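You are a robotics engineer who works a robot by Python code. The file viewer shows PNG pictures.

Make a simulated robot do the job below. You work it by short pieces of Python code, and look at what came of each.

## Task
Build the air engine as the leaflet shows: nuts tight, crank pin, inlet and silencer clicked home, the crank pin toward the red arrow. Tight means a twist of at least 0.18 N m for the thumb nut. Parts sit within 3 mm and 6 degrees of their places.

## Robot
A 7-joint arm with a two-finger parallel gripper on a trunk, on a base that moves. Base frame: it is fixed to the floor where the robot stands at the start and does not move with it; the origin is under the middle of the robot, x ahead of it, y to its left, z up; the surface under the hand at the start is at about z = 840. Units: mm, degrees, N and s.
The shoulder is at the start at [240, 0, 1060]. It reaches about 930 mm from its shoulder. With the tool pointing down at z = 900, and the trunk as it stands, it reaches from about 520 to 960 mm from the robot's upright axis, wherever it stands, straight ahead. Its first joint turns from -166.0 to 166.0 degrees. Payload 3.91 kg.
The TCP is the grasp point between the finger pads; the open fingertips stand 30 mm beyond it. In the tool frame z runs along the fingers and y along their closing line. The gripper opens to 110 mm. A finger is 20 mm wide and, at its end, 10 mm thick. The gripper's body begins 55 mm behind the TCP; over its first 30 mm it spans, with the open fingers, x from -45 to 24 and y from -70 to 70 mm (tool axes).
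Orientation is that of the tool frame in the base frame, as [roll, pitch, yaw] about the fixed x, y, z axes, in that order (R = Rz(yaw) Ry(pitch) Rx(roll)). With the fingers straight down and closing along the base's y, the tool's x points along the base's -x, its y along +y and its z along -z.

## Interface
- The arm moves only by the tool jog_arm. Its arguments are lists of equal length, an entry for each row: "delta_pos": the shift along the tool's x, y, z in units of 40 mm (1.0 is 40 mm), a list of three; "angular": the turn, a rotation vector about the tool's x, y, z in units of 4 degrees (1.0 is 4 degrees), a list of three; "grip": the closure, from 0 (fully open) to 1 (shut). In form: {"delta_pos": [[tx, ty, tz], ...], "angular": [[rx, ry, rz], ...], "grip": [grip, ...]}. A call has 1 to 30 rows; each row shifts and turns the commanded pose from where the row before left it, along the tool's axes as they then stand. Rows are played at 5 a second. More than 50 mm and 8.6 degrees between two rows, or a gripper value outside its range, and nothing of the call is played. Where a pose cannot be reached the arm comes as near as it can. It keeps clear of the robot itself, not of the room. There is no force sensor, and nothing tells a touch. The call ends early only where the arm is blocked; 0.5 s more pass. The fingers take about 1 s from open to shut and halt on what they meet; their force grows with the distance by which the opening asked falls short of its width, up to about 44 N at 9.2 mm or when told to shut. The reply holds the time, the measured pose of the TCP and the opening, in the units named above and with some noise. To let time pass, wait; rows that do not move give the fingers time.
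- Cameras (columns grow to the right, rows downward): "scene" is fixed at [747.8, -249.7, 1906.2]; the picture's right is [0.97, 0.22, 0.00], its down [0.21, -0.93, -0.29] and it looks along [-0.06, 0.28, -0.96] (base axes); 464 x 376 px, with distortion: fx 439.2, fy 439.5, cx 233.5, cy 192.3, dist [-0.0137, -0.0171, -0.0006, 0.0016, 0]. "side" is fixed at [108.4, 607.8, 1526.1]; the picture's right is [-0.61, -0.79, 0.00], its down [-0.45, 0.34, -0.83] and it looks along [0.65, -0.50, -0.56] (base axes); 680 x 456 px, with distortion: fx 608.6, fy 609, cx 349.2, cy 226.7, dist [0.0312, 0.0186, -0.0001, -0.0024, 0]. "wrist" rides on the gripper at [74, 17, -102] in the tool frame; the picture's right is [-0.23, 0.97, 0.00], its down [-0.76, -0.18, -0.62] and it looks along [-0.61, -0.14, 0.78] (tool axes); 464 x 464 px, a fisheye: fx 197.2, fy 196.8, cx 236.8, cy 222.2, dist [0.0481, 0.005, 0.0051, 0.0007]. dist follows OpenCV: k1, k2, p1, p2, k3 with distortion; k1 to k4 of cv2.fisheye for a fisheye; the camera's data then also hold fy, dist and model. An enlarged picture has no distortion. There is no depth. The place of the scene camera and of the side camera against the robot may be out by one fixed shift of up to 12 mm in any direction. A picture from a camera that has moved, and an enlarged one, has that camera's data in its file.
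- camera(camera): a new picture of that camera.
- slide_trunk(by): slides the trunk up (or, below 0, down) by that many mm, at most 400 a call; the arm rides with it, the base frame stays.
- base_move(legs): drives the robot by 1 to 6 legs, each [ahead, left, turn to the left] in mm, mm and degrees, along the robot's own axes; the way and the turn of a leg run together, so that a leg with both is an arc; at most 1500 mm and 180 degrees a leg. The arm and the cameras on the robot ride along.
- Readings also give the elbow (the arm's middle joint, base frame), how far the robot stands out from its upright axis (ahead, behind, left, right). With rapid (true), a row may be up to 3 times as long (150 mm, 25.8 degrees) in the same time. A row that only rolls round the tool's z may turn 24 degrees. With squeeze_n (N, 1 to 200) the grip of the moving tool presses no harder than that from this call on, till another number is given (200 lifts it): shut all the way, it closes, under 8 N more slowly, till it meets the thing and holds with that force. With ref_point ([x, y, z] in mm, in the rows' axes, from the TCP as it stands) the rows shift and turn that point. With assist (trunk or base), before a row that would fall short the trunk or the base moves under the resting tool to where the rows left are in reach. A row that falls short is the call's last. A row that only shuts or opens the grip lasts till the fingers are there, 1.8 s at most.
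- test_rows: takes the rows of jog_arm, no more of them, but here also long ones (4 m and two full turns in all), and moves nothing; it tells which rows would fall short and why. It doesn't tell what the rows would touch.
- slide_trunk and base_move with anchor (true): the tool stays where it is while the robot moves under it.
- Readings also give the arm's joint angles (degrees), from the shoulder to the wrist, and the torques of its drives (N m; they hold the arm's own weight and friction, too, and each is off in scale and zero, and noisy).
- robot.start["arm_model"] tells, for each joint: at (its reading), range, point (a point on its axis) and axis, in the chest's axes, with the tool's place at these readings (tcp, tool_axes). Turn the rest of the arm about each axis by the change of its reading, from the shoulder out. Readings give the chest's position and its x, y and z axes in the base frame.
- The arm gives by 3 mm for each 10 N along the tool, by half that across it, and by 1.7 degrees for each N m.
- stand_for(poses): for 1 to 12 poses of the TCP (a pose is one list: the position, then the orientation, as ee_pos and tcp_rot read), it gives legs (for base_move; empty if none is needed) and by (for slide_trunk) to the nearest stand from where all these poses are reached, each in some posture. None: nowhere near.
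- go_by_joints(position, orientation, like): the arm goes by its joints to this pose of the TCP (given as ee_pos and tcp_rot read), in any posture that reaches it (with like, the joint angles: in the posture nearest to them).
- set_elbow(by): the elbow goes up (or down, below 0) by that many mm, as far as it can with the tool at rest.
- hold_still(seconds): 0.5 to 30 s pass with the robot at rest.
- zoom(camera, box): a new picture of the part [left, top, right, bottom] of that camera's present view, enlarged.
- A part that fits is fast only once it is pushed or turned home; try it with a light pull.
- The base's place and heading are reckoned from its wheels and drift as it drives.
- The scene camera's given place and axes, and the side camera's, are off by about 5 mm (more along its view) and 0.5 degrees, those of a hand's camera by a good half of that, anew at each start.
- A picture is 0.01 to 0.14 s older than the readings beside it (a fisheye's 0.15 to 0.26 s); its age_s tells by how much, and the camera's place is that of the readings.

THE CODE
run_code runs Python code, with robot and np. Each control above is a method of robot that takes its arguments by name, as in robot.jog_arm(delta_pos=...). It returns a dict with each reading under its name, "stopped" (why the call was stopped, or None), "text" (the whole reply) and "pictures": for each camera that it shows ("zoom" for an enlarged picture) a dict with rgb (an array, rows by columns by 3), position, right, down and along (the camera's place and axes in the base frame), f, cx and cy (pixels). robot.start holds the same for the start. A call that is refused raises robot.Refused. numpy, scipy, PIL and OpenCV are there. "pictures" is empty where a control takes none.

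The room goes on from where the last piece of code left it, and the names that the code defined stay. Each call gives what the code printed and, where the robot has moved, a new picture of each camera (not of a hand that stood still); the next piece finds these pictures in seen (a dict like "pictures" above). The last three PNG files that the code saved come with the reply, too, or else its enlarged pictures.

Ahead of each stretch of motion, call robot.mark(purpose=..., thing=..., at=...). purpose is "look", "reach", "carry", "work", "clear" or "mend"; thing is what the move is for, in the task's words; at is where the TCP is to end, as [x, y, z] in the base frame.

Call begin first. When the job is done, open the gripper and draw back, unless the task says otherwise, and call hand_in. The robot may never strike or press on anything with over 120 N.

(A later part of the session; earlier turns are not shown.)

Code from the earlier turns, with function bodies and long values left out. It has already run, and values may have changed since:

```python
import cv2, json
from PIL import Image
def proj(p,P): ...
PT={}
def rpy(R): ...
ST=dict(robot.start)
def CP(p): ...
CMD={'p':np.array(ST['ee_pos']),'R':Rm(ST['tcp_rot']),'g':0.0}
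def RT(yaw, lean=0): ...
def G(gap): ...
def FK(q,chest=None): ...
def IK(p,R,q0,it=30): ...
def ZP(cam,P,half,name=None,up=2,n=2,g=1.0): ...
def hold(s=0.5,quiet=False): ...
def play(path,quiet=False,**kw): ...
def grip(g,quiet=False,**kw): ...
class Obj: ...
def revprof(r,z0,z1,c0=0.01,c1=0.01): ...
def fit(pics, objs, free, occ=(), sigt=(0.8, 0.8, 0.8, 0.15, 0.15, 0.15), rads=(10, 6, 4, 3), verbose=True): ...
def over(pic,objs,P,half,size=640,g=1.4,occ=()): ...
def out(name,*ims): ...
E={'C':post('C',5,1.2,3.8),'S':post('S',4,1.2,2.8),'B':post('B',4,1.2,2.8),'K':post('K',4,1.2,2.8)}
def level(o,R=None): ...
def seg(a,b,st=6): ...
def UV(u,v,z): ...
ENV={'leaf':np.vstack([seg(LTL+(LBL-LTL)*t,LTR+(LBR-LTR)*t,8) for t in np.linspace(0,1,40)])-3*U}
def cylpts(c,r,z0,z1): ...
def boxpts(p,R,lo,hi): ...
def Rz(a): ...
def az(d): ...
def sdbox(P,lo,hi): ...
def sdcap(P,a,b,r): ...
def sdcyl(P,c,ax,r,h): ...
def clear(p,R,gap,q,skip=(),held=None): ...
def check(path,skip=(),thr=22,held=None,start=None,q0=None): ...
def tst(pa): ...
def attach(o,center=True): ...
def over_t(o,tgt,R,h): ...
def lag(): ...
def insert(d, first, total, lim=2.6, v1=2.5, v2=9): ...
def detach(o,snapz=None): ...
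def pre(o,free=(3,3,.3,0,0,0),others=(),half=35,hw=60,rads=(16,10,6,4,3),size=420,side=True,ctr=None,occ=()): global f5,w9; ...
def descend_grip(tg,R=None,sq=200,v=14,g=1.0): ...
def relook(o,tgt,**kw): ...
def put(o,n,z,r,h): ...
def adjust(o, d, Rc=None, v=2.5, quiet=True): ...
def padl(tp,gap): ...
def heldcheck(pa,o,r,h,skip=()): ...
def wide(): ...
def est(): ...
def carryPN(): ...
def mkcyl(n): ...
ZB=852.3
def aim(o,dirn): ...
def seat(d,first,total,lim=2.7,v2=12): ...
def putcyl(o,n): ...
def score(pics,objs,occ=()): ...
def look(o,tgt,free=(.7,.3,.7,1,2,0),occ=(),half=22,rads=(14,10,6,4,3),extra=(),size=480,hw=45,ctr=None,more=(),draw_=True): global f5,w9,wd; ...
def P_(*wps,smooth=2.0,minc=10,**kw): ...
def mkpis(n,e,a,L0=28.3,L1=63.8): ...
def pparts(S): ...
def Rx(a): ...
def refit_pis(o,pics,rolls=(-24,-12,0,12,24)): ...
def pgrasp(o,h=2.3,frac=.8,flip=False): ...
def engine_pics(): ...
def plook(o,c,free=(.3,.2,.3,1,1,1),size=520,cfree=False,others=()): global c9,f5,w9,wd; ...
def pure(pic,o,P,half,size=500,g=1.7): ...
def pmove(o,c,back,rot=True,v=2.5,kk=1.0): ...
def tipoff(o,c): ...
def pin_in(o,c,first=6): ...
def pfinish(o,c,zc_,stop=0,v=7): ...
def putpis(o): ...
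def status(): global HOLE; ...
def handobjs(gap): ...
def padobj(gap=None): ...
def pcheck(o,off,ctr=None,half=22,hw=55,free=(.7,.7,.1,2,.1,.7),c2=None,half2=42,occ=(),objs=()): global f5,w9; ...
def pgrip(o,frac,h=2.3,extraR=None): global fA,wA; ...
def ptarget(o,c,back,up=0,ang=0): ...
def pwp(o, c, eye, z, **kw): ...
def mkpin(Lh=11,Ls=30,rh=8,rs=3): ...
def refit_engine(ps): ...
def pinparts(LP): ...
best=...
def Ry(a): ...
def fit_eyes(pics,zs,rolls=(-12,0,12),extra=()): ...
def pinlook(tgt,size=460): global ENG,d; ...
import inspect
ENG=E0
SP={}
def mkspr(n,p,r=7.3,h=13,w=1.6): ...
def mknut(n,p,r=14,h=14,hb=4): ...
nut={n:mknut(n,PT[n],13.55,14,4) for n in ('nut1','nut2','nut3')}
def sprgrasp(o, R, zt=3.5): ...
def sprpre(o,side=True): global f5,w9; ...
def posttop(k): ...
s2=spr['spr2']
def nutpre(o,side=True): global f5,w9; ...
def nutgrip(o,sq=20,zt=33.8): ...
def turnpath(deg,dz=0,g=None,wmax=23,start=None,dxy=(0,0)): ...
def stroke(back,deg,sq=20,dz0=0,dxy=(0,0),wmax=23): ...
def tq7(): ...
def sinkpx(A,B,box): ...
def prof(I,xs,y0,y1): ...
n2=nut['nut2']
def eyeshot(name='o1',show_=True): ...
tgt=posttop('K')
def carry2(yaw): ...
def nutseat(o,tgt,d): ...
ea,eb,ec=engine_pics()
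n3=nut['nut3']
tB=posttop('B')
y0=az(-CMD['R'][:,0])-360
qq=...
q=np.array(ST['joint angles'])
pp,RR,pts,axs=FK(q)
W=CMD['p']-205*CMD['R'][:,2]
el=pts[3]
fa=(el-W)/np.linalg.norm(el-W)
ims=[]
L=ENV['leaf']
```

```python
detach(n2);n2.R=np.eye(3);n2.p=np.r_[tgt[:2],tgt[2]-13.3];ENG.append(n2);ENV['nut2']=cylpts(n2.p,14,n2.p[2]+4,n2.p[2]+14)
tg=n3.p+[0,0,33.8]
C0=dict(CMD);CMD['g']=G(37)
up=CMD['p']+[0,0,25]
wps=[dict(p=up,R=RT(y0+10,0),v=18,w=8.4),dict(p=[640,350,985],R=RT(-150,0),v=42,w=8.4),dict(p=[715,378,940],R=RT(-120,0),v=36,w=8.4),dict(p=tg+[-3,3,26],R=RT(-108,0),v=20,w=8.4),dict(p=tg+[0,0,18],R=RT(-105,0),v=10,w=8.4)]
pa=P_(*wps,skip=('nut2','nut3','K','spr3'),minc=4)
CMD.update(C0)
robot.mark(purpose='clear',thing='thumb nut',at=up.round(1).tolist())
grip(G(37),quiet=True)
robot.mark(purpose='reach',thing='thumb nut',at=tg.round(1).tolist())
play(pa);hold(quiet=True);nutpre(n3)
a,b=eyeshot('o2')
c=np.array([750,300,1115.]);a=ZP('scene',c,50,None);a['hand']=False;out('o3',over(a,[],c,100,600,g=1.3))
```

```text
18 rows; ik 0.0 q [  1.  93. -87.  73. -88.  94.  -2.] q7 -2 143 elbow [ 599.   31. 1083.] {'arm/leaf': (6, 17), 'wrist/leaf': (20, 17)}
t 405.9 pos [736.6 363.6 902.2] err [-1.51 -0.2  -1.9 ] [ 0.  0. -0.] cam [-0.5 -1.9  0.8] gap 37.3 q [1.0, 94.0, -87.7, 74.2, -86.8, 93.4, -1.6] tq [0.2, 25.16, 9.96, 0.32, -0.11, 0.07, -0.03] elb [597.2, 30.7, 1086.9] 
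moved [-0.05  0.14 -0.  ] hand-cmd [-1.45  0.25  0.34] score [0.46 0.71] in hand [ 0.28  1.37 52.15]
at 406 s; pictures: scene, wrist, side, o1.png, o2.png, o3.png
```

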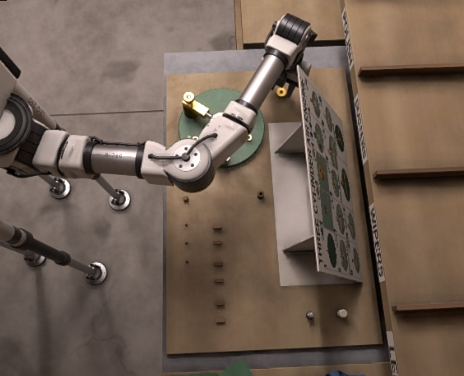

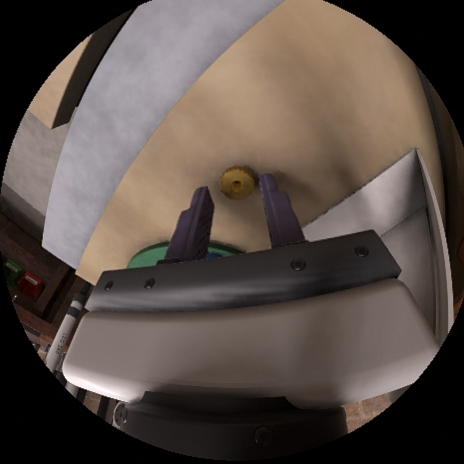

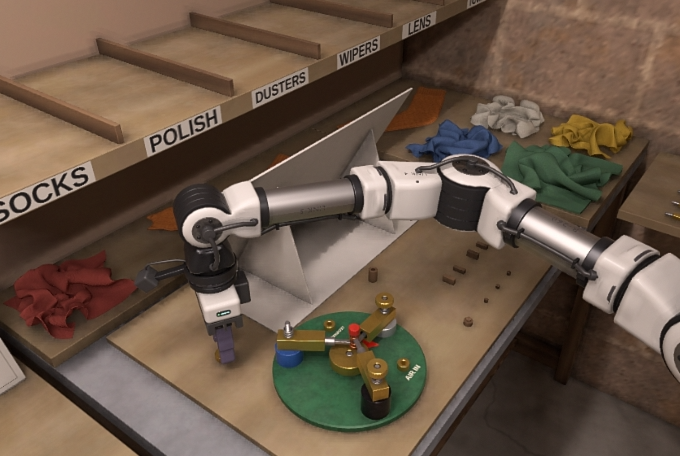

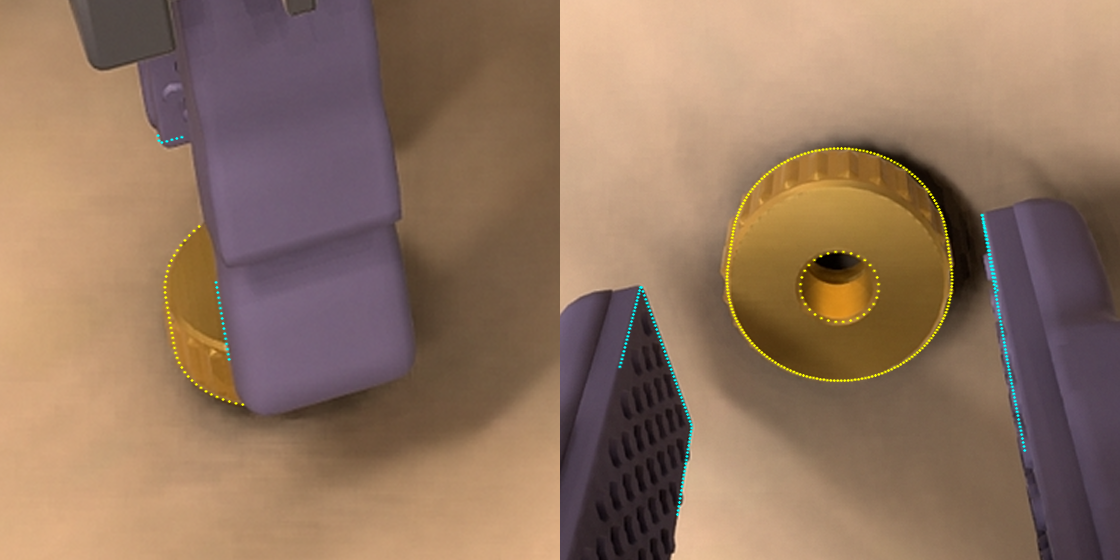

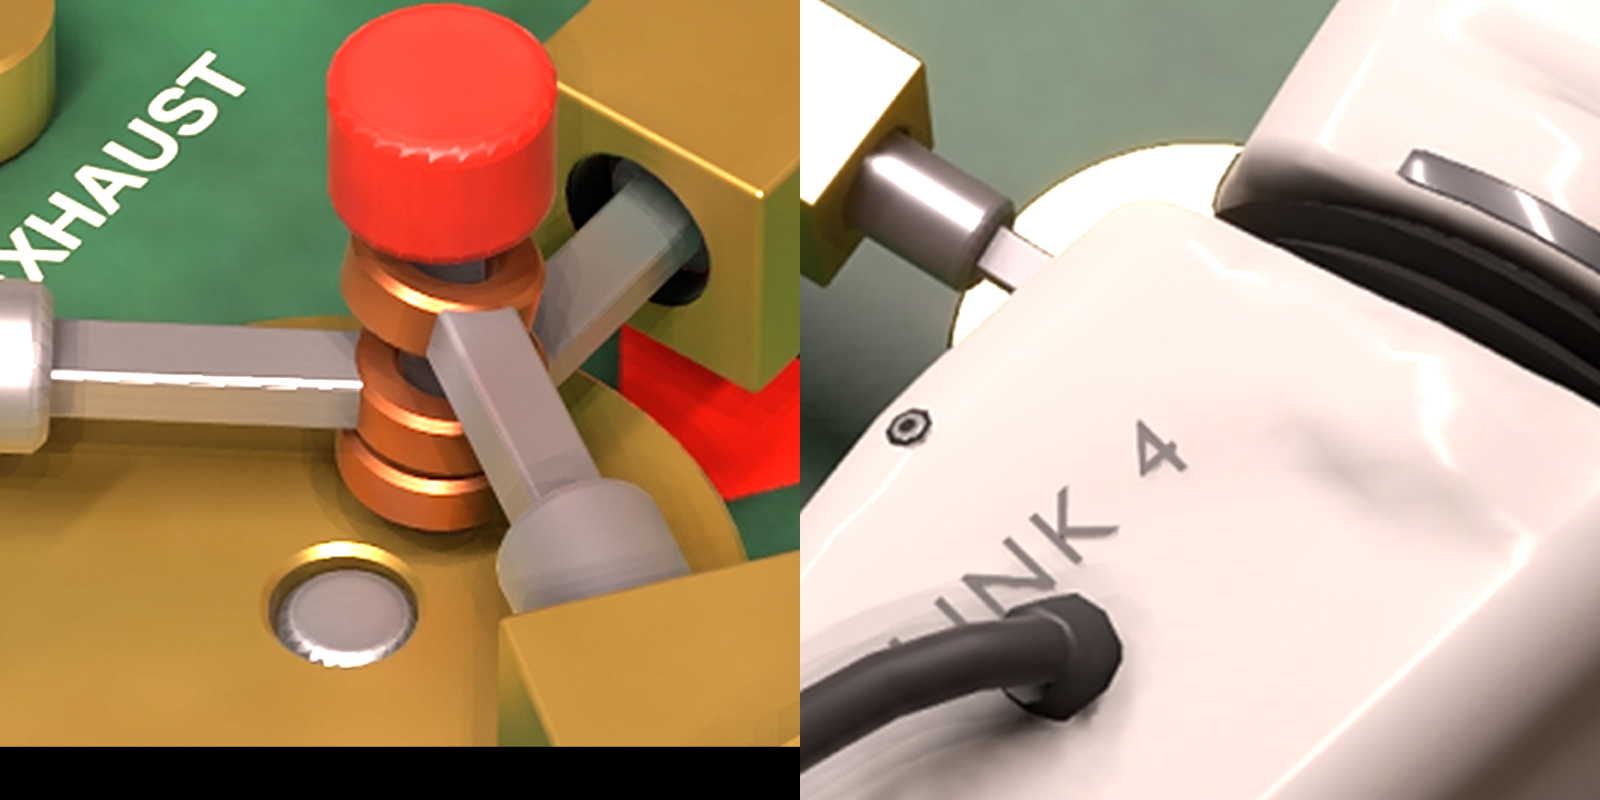

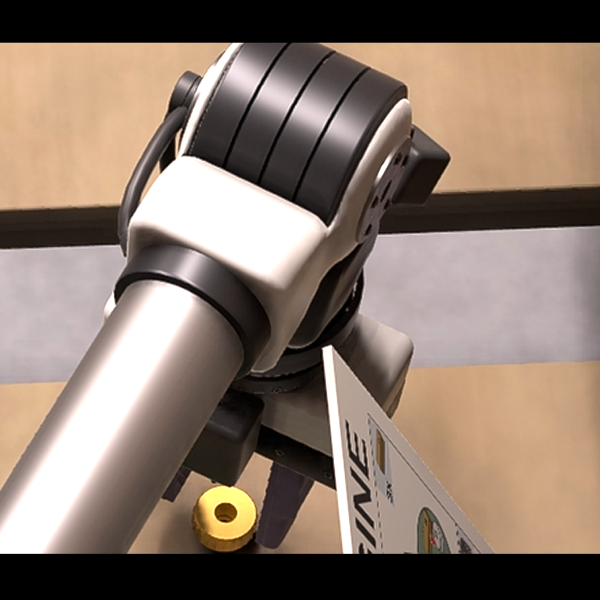

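```python
nutgrip(n3,sq=200)
tgt=posttop('B');Rp=RT(15,0);hv=over_t(n3,tgt,Rp,6)
wps=[dict(p=CMD['p']+[-8,3,26],R=RT(-95,0),v=18,w=8.4),dict(p=[690,345,975],R=RT(-30,0),v=36,w=8.4),dict(p=hv+[2,5,6],R=RT(10,0),v=30,w=8.4),dict(p=hv,R=Rp,v=8,w=8.4)]
pa=P_(*wps,skip=('nut3',),minc=4,held=([-14,-14,20],[14,14,34]))
robot.mark(purpose='carry',thing='thumb nut',at=over_t(n3,tgt,Rp,-8).round(1).tolist())
play(pa);hold(quiet=True)
d=look(n3,tgt,free=(.7,.3,.7,1,2,0),half=26,hw=50)
```

```text
t 408.4 pos [738.5 362.2 883. ] err [-1.   -1.51 -2.75] [ 0.   0.  -0.1] cam [-0.1 -1.4 -0.5] gap 26.1 q [1.0, 92.6, -88.8, 74.0, -87.8, 91.9, -1.8] tq [-0.31, 25.78, 9.48, 0.4, -0.19, 0.05, -0.02] elb [599.7, 32.3, 1076.5] 
nut3 in hand [ 2.17  0.   30.57]
18 rows; ik 0.0 q [  14.   96.  -77.   96.  -83.  102. -111.] q7 -111 -4 elbow [ 595.  -53. 1104.] {'held/B': (6, 17), 'arm/leaf': (9, 1), 'wrist/leaf': (16, 0)}
t 412.5 pos [668.  290.6 975.3] err [-0.77 -2.03 -1.46] [ 0.03 -0.1   0.  ] cam [-0.2  1.8 -1.6] gap 26.1 q [14.9, 98.0, -79.8, 97.1, -80.8, 98.9, -111.4] tq [-0.22, 21.16, 10.63, -0.2, -0.15, 0.11, 0.0] elb [589.9, -59.6, 1117.0] 
nut3 in hand [-0.13 -0.05 32.32] world [668.25 291.58 942.8 ] axis [0.01 0.   1.  ] yaw 120.1 to target [ 0.52  1.05 -5.84] | hand-cmd [-0.61 -1.14 -1.64] scores [np.float64(0.67), np.float64(0.67), np.float64(0.67)] [0.72 0.61 0.69]
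at 413 s; pictures: scene, wrist, side, o1.png
```

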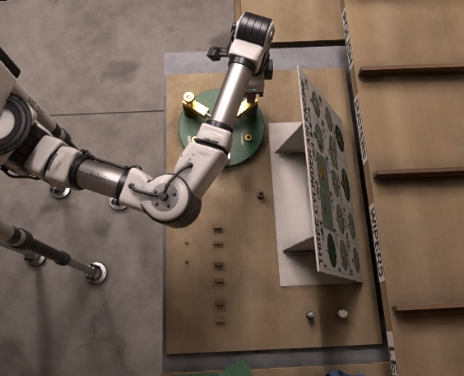

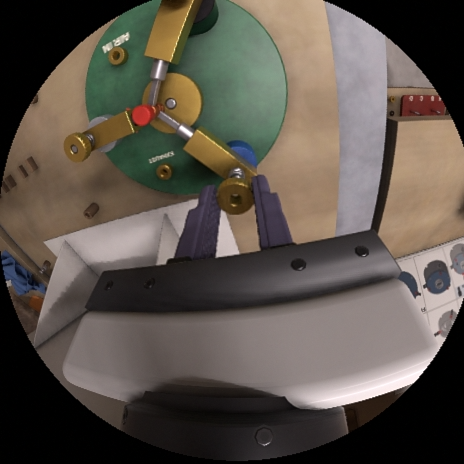

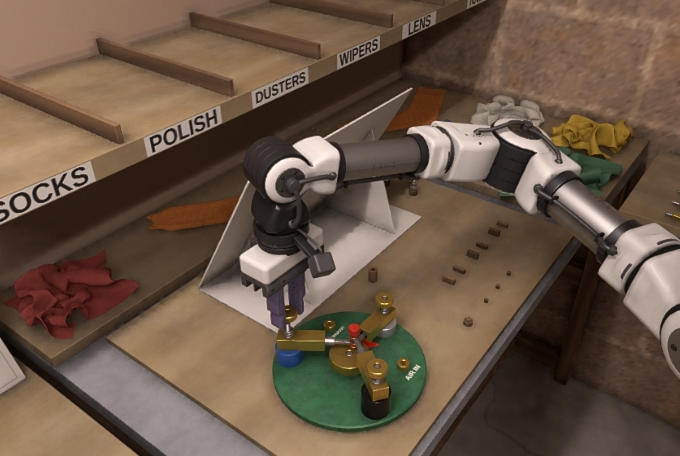

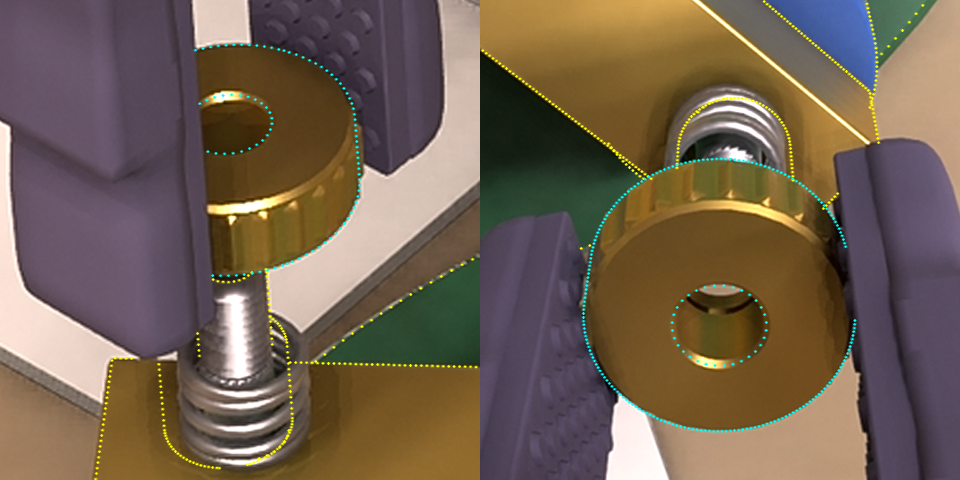

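```python
s2.p[:2]=tgt[:2]
d=look(n3,tgt,free=(.3,.2,.3,.5,.5,0),half=26,hw=50,draw_=False)
ok=nutseat(n3,tgt,d)
d=relook(n3,tgt,half=26,hw=50)
for e in (-128,-134,-140):
    pa=turnpath(15-e,-.6);check(pa,skip=('nut3','B','spr2','cylA'),thr=60)
```

```text
nut3 in hand [-0.02 -0.08 32.16] world [668.04 291.67 942.96] axis [0.01 0.01 1.  ] yaw 120.1 to target [ 0.73  0.96 -6.  ] | hand-cmd [-0.75 -0.96 -1.64] scores [np.float64(0.67), np.float64(0.67), np.float64(0.66)] [0.72 0.63 0.65]
lag [-1.   -2.02 -2.34]
lag [-1.16 -1.98 -1.06] [-0.51, 19.42, 8.22, -0.66, -0.48, -0.21, -0.15]
nut3 in hand [ 0.06 -0.1  32.19] world [668.87 292.56 928.31] axis [0.01 0.01 1.  ] yaw 120.1 to target [-0.11  0.07  8.65] | hand-cmd [-0.49 -0.96 -0.66] scores [np.float64(0.64), np.float64(0.64), np.float64(0.63)] [0.71 0.57 0.63]
8 rows; ik 0.0 q [ 15. 105. -88.  97. -75.  90.  30.] q7 -101 30 elbow [ 585.  -58. 1154.] {'wrist/leaf': (31, 7), 'body/leaf': (36, 4), 'cam/leaf': (45, 7), 'arm/leaf': (55, 7)}
8 rows; ik 0.0 q [ 15. 105. -88.  97. -75.  90.  36.] q7 -101 36 elbow [ 584.  -58. 1156.] {'wrist/leaf': (31, 7), 'body/leaf': (37, 4), 'cam/leaf': (38, 7), 'arm/leaf': (55, 7)}
8 rows; ik 0.0 q [ 15. 106. -89.  97. -74.  90.  42.] q7 -101 42 elbow [ 583.  -58. 1158.] {'wrist/leaf': (31, 7), 'cam/leaf': (32, 7), 'body/leaf': (37, 5), 'arm/leaf': (55, 7)}
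at 416 s; pictures: scene, wrist, side, o1.png
```

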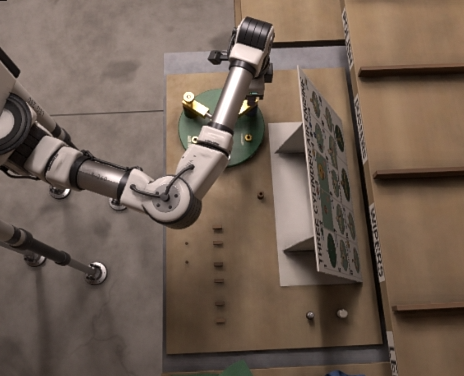

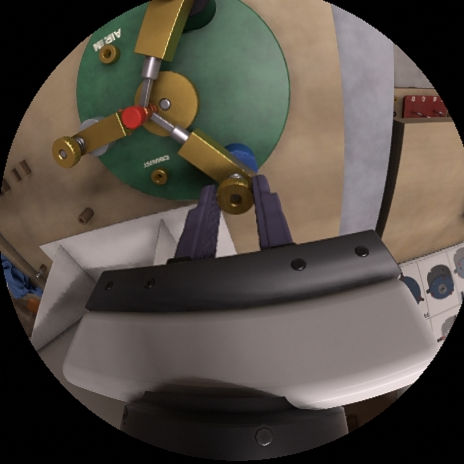

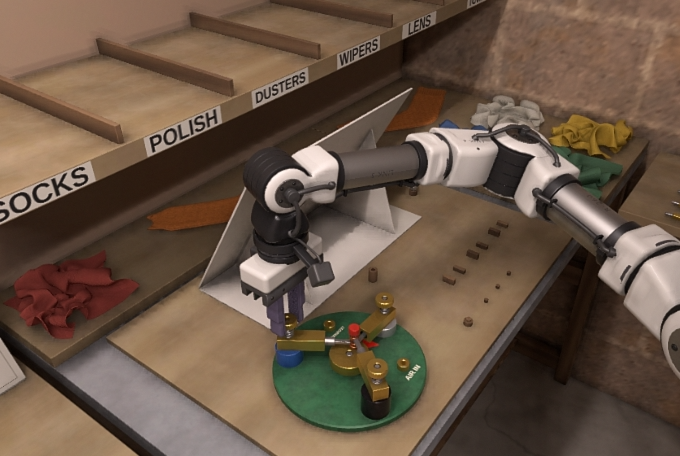

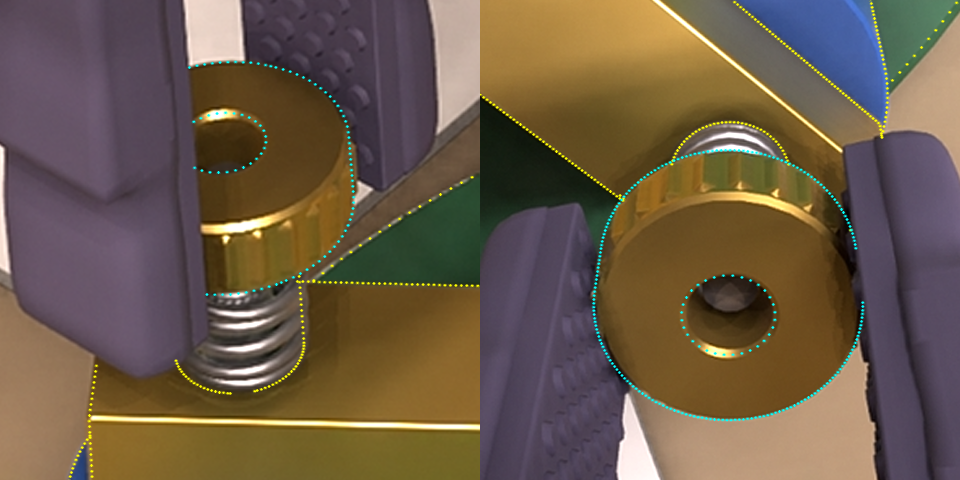

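```python
robot.mark(purpose='work',thing='thumb nut',at=(CMD['p']+[0,0,-5]).round(1).tolist())
a0=ZP('side',tgt,57,None,n=3)
play(turnpath(155,-.7));tot=155
d=relook(n3,tgt,half=26,hw=50,free=(.5,.2,.5,1,1,0));print(lag(),ST['joint torques'])
```

```text
t 417.8 pos [668.1 291.8 959.3] err [-1.39 -1.79 -1.16] [ 0.13 -0.15  0.2 ] cam [-2.2 -1.7  0.9] gap 26.1 q [15.7, 105.1, -88.3, 97.6, -75.0, 89.6, 41.8] tq [-0.22, 19.34, 8.35, -0.74, 0.02, -0.13, -0.07] elb [585.7, -60.1, 1158.0] 
nut3 in hand [ 0.1  -0.03 32.  ] world [668.97 292.85 928.17] axis [-0.01 -0.01  1.  ] yaw -34.6 to target [-0.2  -0.22  8.79] | hand-cmd [-0.86 -0.88 -0.29] scores [np.float64(0.69), np.float64(0.52), np.float64(0.69)] [0.76 0.64 0.67]
[-2.72 -2.64 -0.39] [-0.47, 18.74, 8.48, -0.07, -0.15, -0.05, 0.01]
at 418 s; pictures: scene, wrist, side, o1.png
```

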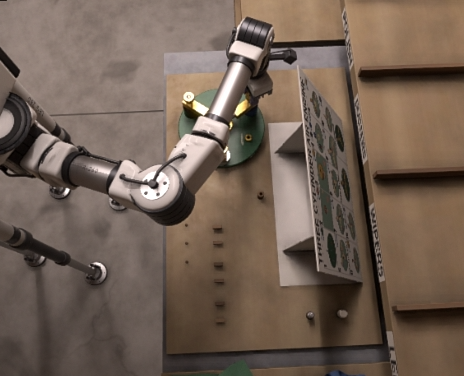

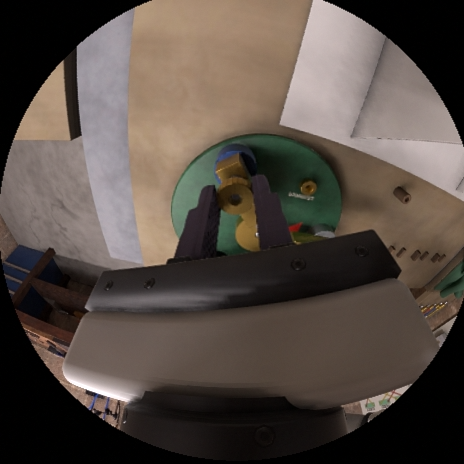

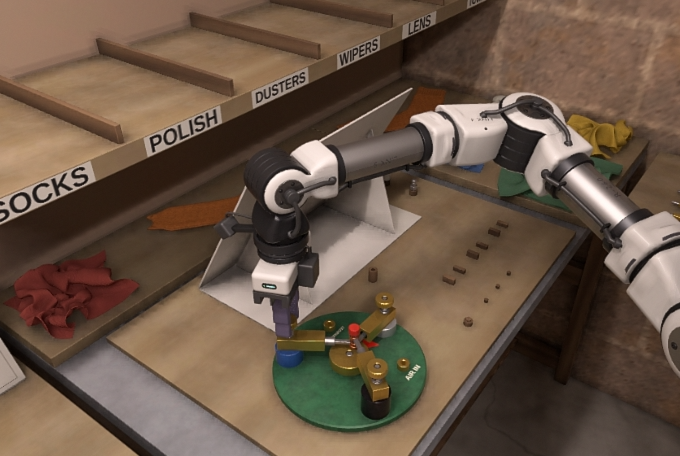

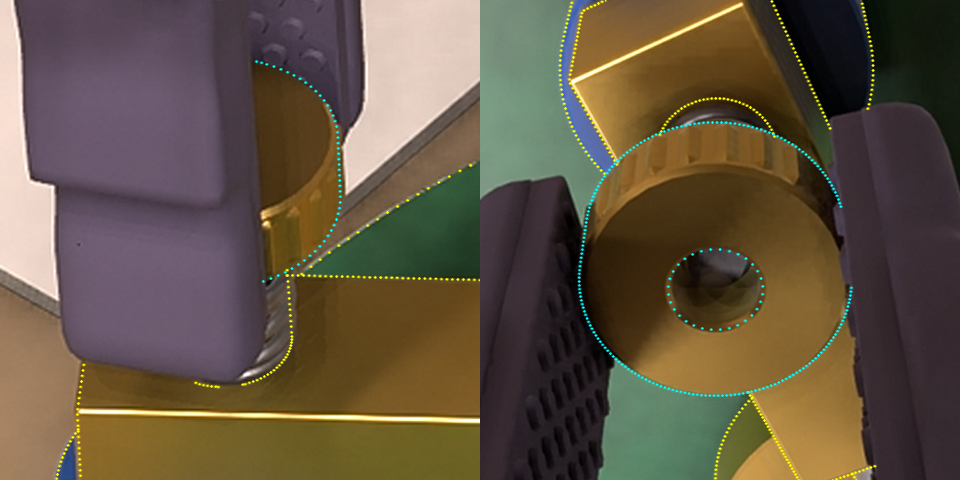

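```python
for i in range(3):
    t7=stroke(198,198,sq=200,dz0=1.6 if i==0 else 0);tot+=198
    if t7>.12: break
n3.p[2]+=1
d=relook(n3,tgt,half=26,hw=50,free=(.5,.2,1,1,1,0));print(tot,ST['joint torques'])
```

```text
t 424.5 gap 26.6 26.5 q7 -154.1 42.1 tq [-0.77, 21.09, 11.56, -1.4, -0.31, -0.86, -0.01] lag [-2.3 -2.2 -2.9] elbow [584.3, -57.2, 1154.3]
t 430.8 gap 26.5 26.5 q7 -154.3 42.0 tq [-0.88, 20.17, 9.91, -1.12, -0.24, -0.75, -0.05] lag [-3.1 -3.7 -2.1] elbow [583.0, -62.1, 1156.7]
t 437.4 gap 26.2 26.2 q7 -154.0 42.4 tq [-0.64, 21.06, 10.52, -1.3, -0.4, -0.27, -0.01] lag [-3.5 -2.6 -2.2] elbow [583.8, -58.1, 1150.9]
nut3 in hand [ 0.42 -0.04 31.85] world [668.76 292.73 926.05] axis [-0.   -0.02  1.  ] yaw -35.0 to target [ 0.   -0.09 10.92] | hand-cmd [-1.26 -1.19 -2.11] scores [np.float64(0.68), np.float64(0.53), np.float64(0.67)] [0.76 0.65 0.62]
749 [0.17, 21.08, 10.91, -1.25, -0.47, -0.37, -0.02]
at 438 s; pictures: scene, wrist, side, o1.png
```

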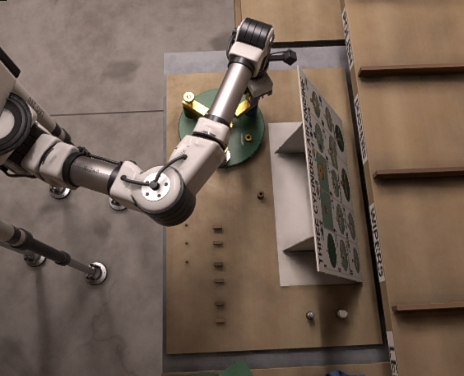

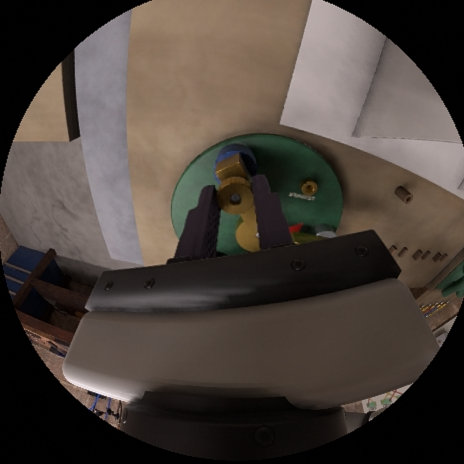

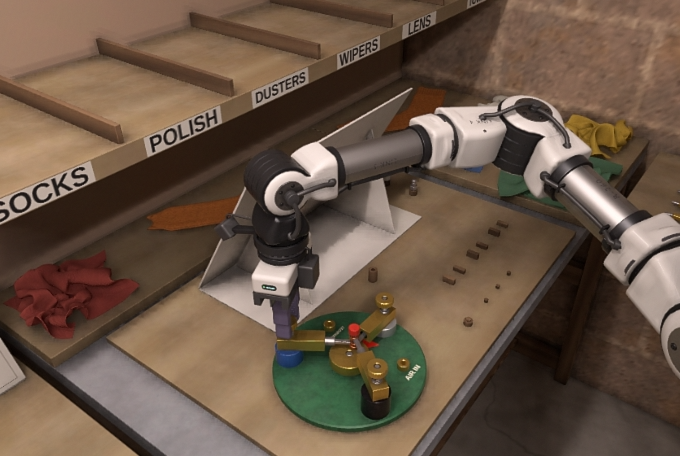

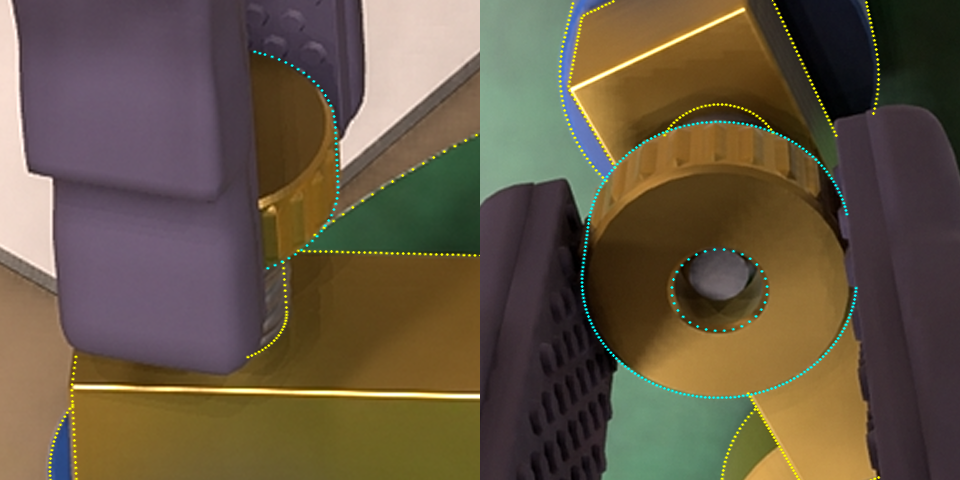

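```python
for i in range(4):
    t7=stroke(198,198,sq=200);tot+=198
    if t7>.12: break
d=relook(n3,tgt,half=26,hw=50,free=(.5,.2,1,1,1,0));print(tot,ST['joint torques'])
```

```text
t 444.1 gap 26.9 26.9 q7 -154.3 42.3 tq [-0.58, 19.88, 8.82, -0.74, -0.12, 0.14, -0.07] lag [-2.8 -2.7 -1.9] elbow [582.0, -59.3, 1147.1]
t 450.7 gap 26.3 26.1 q7 -154.4 42.3 tq [-0.34, 21.93, 10.27, -1.15, -0.17, 0.15, -0.02] lag [-2.4 -3.2 -3.4] elbow [585.7, -64.2, 1152.7]
t 456.9 gap 26.8 26.8 q7 -154.4 42.4 tq [0.9, 19.39, 7.26, -0.22, 0.02, 0.54, 0.01] lag [-3.  -1.7 -1.2] elbow [587.6, -61.3, 1144.7]
t 463.1 gap 26.9 26.4 q7 -154.5 42.3 tq [-0.06, 21.45, 9.39, -0.35, -0.23, 0.11, 0.1] lag [-1.7 -1.8 -3. ] elbow [585.0, -62.9, 1145.7]
nut3 in hand [ 0.32 -0.06 31.22] world [668.88 292.69 923.39] axis [ 0.01 -0.02  1.  ] yaw -34.6 to target [-0.12 -0.06 13.57] | hand-cmd [-1.   -1.21 -2.64] scores [np.float64(0.62), np.float64(0.62), np.float64(0.62)] [0.74 0.61 0.52]
1541 [-0.14, 21.75, 10.08, -1.02, -0.48, 0.14, 0.04]
at 464 s; pictures: scene, wrist, side, o1.png
```

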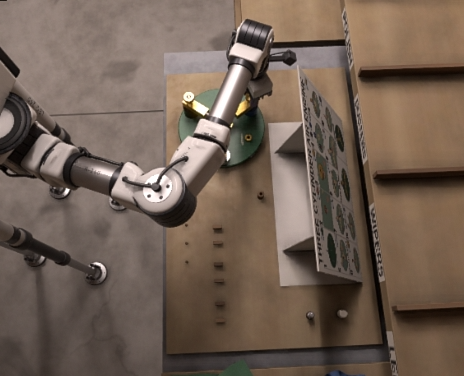

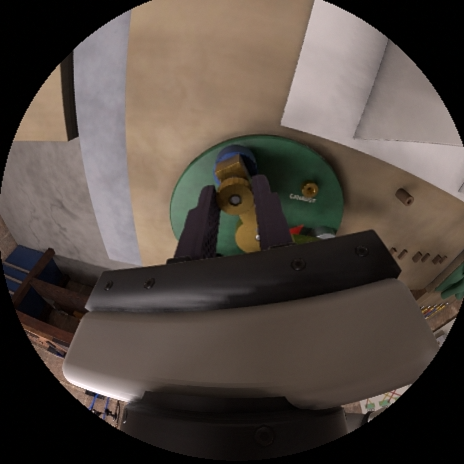

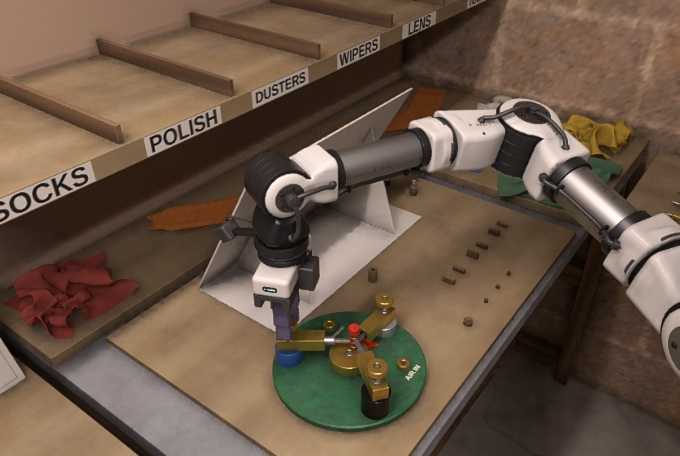

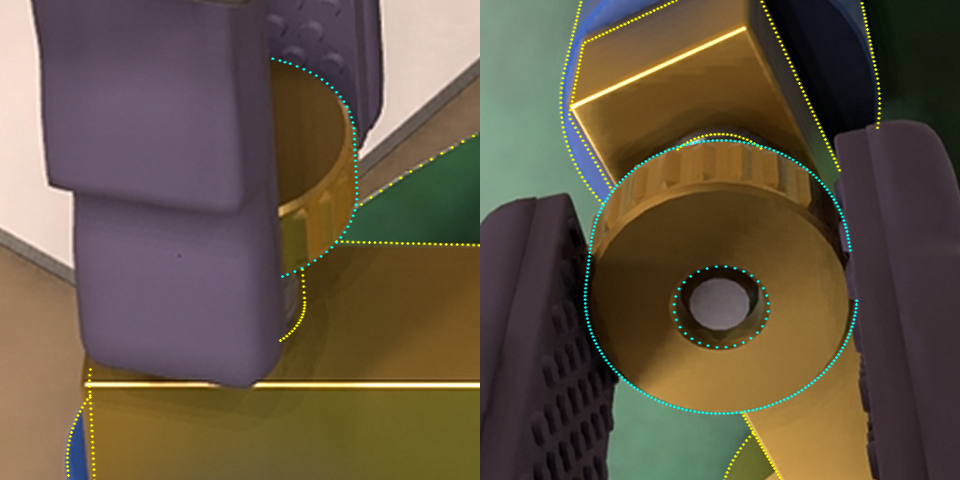

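```python
cN=tgt+[0,0,-4];a0=ZP('side',cN,57,None,n=4)
t7=stroke(120,67,sq=200,wmax=22,dz0=.6)
a1=ZP('side',cN,57,None,n=4)
out('o1',over(a0,[],cN,18,600,g=1.8),over(a1,[],cN,18,600,g=1.8))
```

```text
t 468.2 gap 26.4 26.4 q7 -76.7 -10.5 tq [0.57, 22.57, 11.47, -1.34, -0.72, -0.36, 0.26] lag [-1.  -1.9 -2.6] elbow [588.4, -58.6, 1126.0]
at 468 s; pictures: scene, wrist, side, o1.png
```

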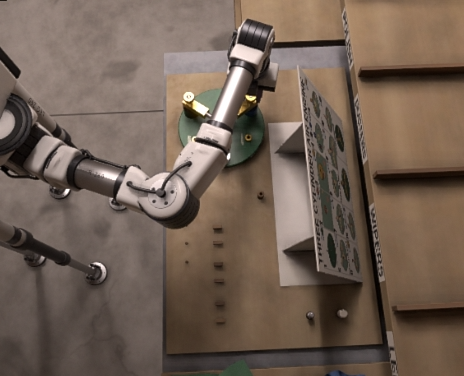

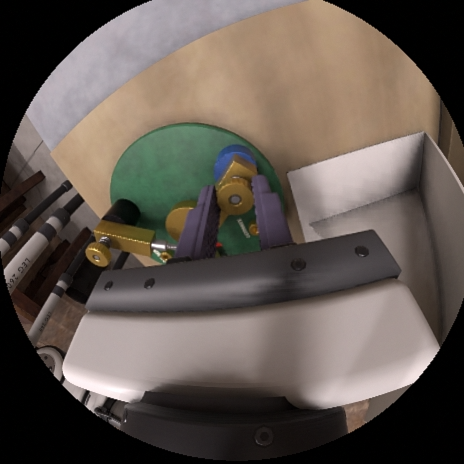

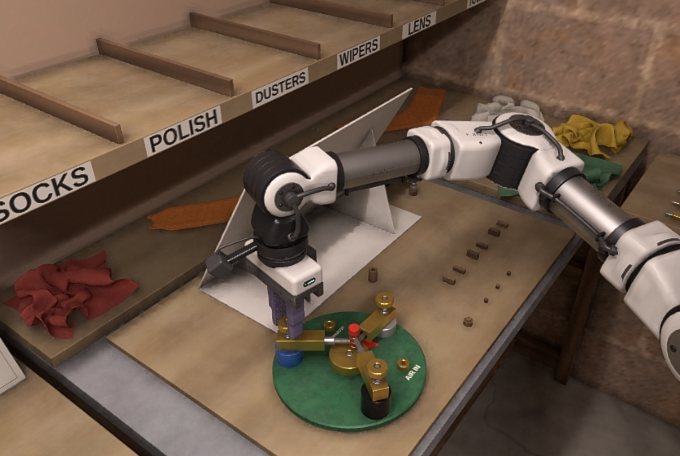

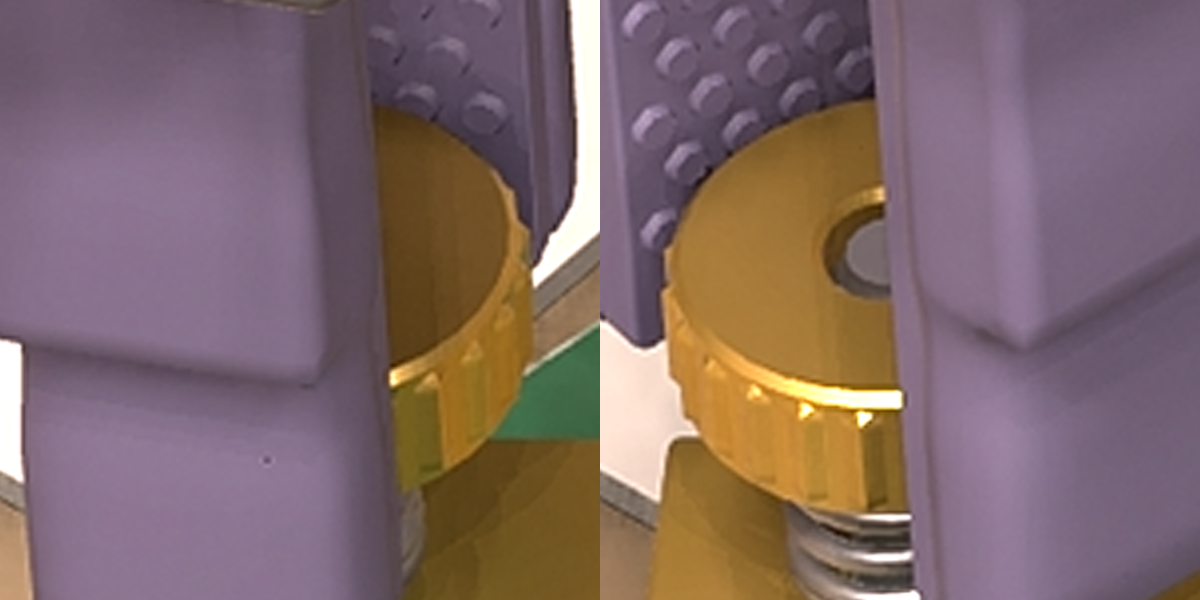

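```python
ims=[];ims2=[]
for n in ('sil','inlet'):
    c=PT[n]-[0,0,16]
    a=ZP('side',c,57,None,n=5);a['hand']=False
    b=ZP('scene',c,39,None,n=5);b['hand']=False
    SP[n]=(a,b)
    ims.append(over(a,[],c,32,450,g=1.8));ims2.append(over(b,[],c,32,450,g=1.4))
for n in ('exh','air'):
    c=E[n].p
    a=ZP('side',c,57,None,n=5);a['hand']=False
    b=ZP('scene',c,39,None,n=5);b['hand']=False
    SP[n]=(a,b)
    ims.append(over(a,[],c,18,450,g=1.8));ims2.append(over(b,[],c,18,450,g=1.2))
Image.fromarray(np.vstack([np.hstack(ims),np.hstack(ims2)])).save('o1.png')
import os;print([f for f in os.listdir('.') if f.endswith('png')])
print(E['air'].p,E['air'].prof,E['air'].rings)
```

```text
['f6.png', 'l1.png', 'o3.png', 's3.png', 'e2.png', 'w2.png', 'f3.png', 'leaf.png', 'l2.png', 'l3.png', 's4.png', 'h1.png', 'w6.png', 'c4.png', 'c2.png', 'w10.png', 'f2.png', 'w4.png', 'f4.png', 'ld.png', 's2.png', 'z3.png', 'z1.png', 'w7.png', 's1.png', 'o1.png', 'c7.png', 'lb.png', 'c1.png', 'lf.png', 'c3.png', 'lc.png', 'w5.png', 'o2.png', 'z2.png', 'w3.png', 'c5.png', 'le.png', 'la.png', 'w1.png', 'e1.png']
[553.12 172.87 876.12] [(8.99, -10), (9, -9.99), (9, -0.7), (8.3, 0)] [(4.9, 0)]
at 468 s; pictures: o1.png
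```

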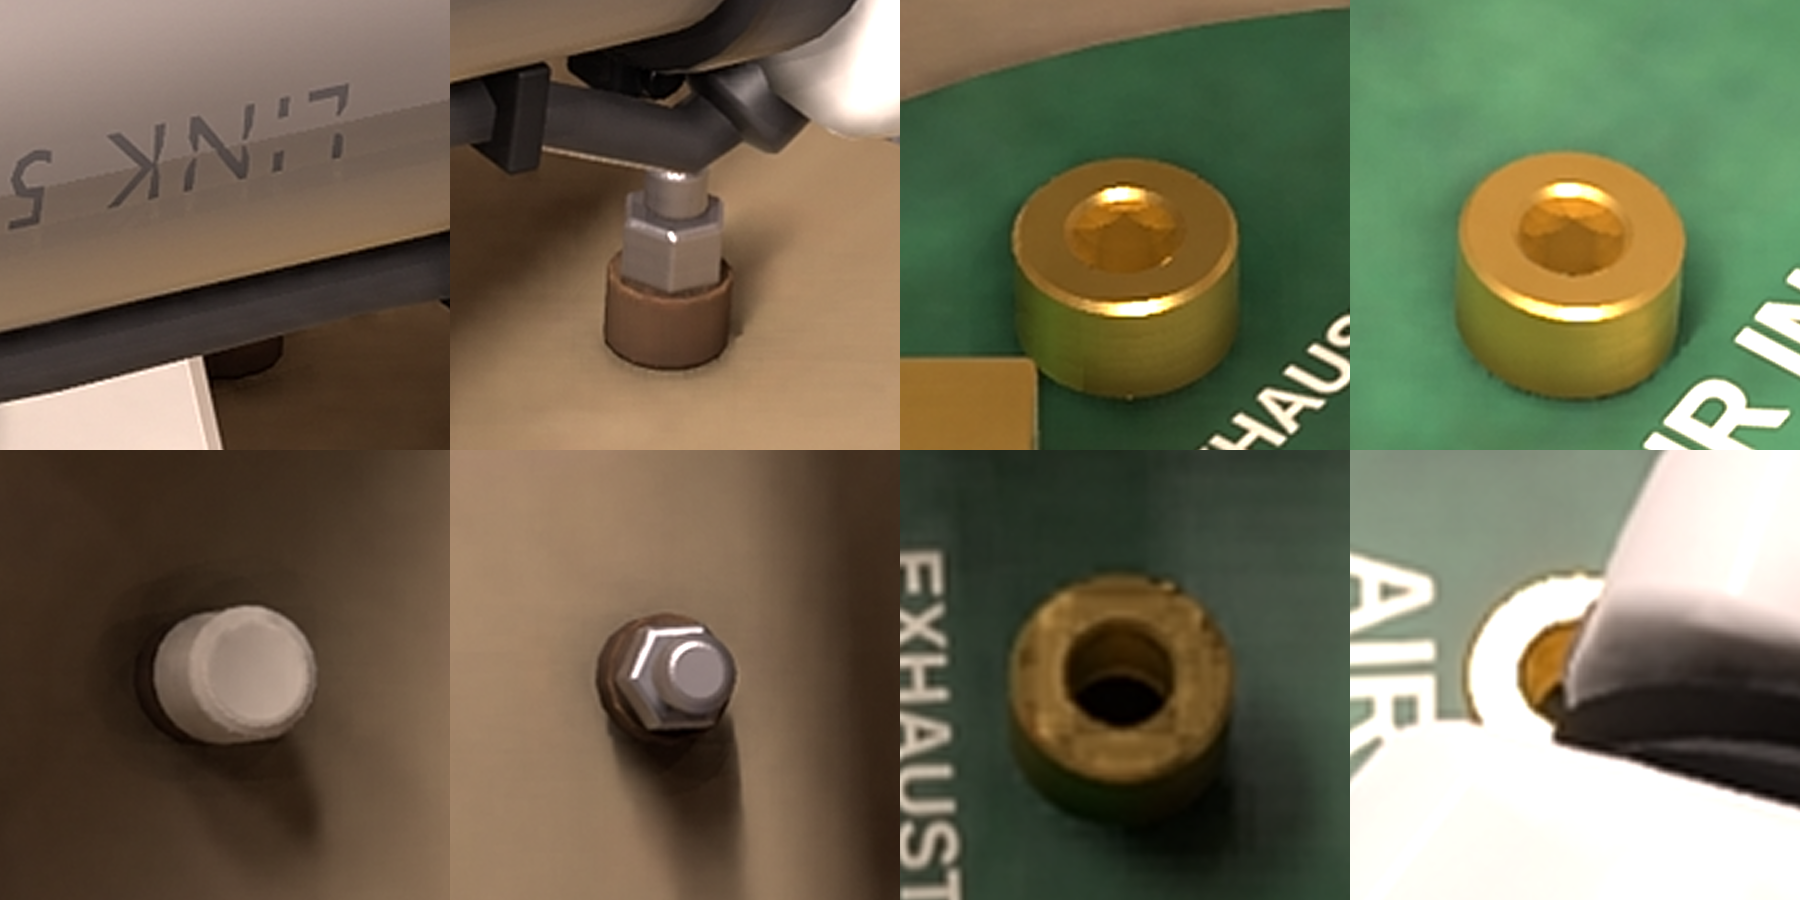

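View /leaf.png

```text
The path /leaf.png does not exist. Please provide a valid path.
```

```python
print(os.getcwd())
for f in ('leaf.png','la.png','lb.png','lc.png','ld.png','le.png','lf.png','l1.png','l2.png','l3.png'): print(f,Image.open(f).size)
im=Image.open('leaf.png');im.save('o1.png')
```

```text
/workdir/runs/start0
leaf.png (1444, 1037)
la.png (464, 380)
lb.png (464, 380)
lc.png (464, 380)
ld.png (464, 380)
le.png (464, 380)
lf.png (680, 455)
l1.png (1767, 489)
l2.png (1743, 489)
l3.png (1767, 495)
at 468 s; pictures: o1.png
```

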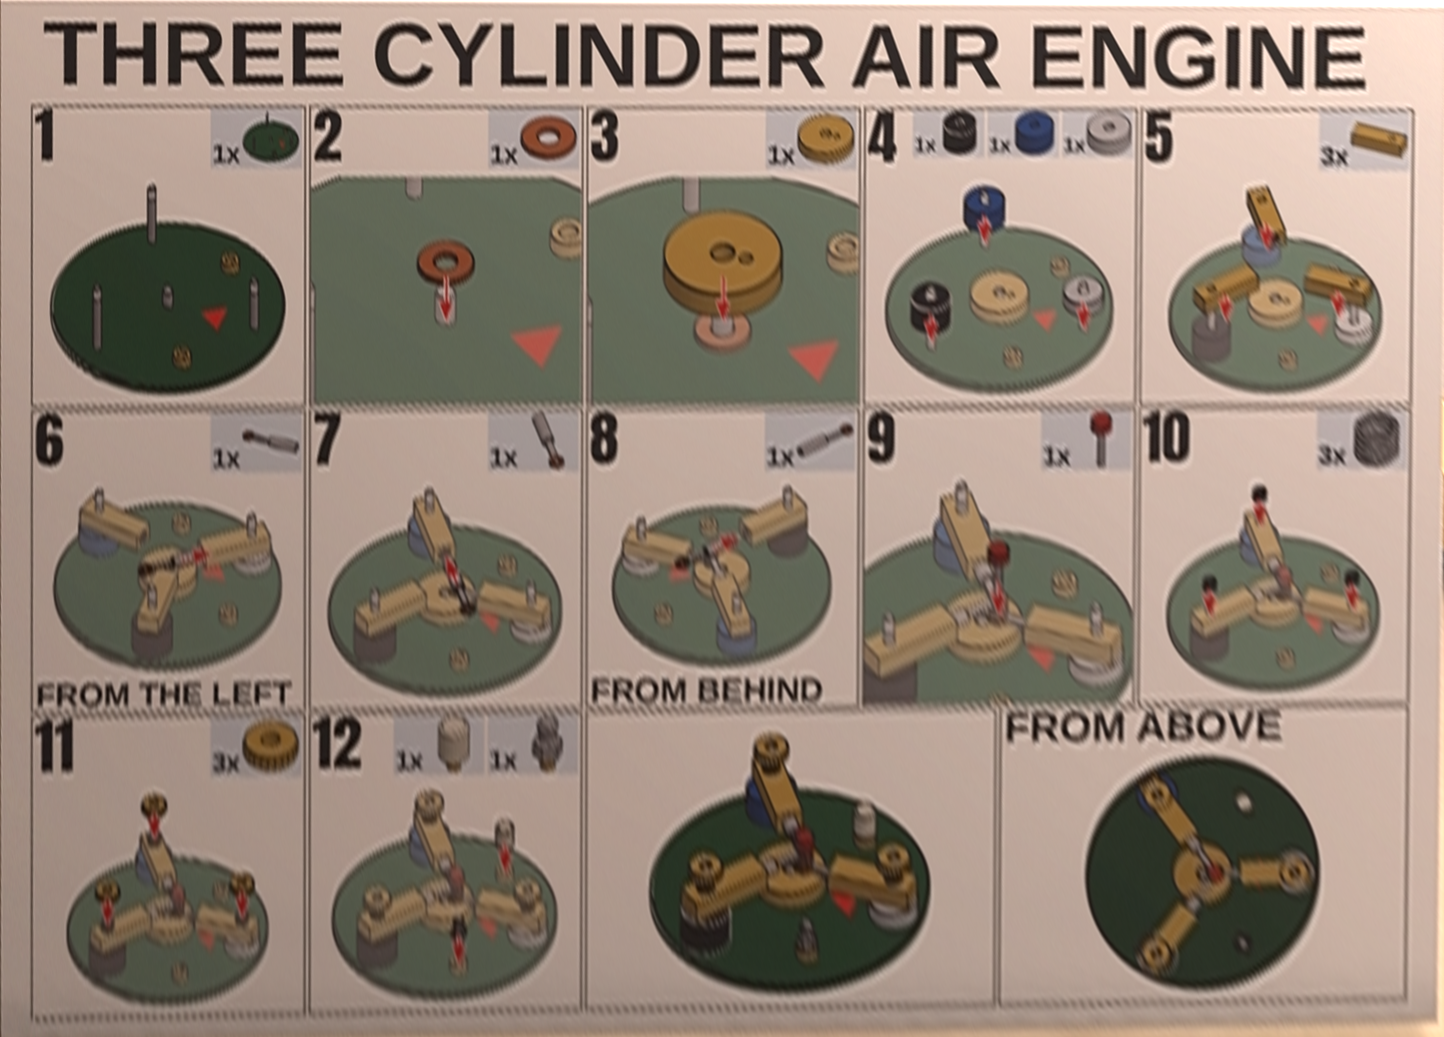

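```python
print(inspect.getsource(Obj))
class Hex(Obj):
    def cloud(s):
        r=s.af/np.sqrt(3)-.15;return np.array([[r*np.cos(a),r*np.sin(a),z] for a in np.radians(np.arange(30,390,60)) for z in (s.z0,s.z1)])
def mkinlet(p,yaw,af=14,h=12,rb=4.5,hb=23):
    hx=Hex('hex',[0,0,0],prof=revprof(af/2,0,h));hx.af=af;hx.z0=.3;hx.z1=h-.5
    barb=Obj('barb',[0,0,0],prof=revprof(rb,h,hb,.01,1.0))
    return Obj('inlet',p,Rz(yaw),parts=[hx,barb])
hold_i=Obj('hold',[PT['inlet'][0],PT['inlet'][1],ZB],prof=revprof(9,0,12,.01,.5))
a,b=SP['inlet'];a['mask']=[]
fit([a,b],[hold_i],{hold_i:(1,1,.01,0,0,0)},sigt=None,rads=(8,5,3));best=[]
for yaw in (0,15,30,45):
    for af in (13,14):
        o=mkinlet(hold_i.p+[0,0,12],yaw,af);fit([a,b],[o],{o:(.3,.3,.5,0,0,8)},sigt=None,rads=(8,5,3),verbose=False);best.append((score([a,b],[o]).mean(),af,o));print(yaw,af,round(best[-1][0],2),o.p,rpy(o.R)[2])
inl=max(best,key=lambda t:t[0])[2]
sil=Obj('sil',[PT['sil'][0],PT['sil'][1],ZB+12],prof=revprof(9,0,24.5,.8,1.5))
fit([SP['sil'][1]],[sil],{sil:(1,1,.01,0,0,0)},sigt=None,rads=(8,5,3))
out('o1',over(a,[inl,hold_i],inl.p+[0,0,6],25,500,g=1.8),over(b,[inl,hold_i],inl.p+[0,0,6],20,500,g=1.5),over(SP['sil'][1],[sil],sil.p+[0,0,10],20,500,g=1.8))
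```

```text
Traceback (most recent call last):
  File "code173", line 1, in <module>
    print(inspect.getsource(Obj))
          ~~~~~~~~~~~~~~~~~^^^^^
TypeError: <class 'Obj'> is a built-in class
at 468 s; pictures: none, as the robot has not moved
```

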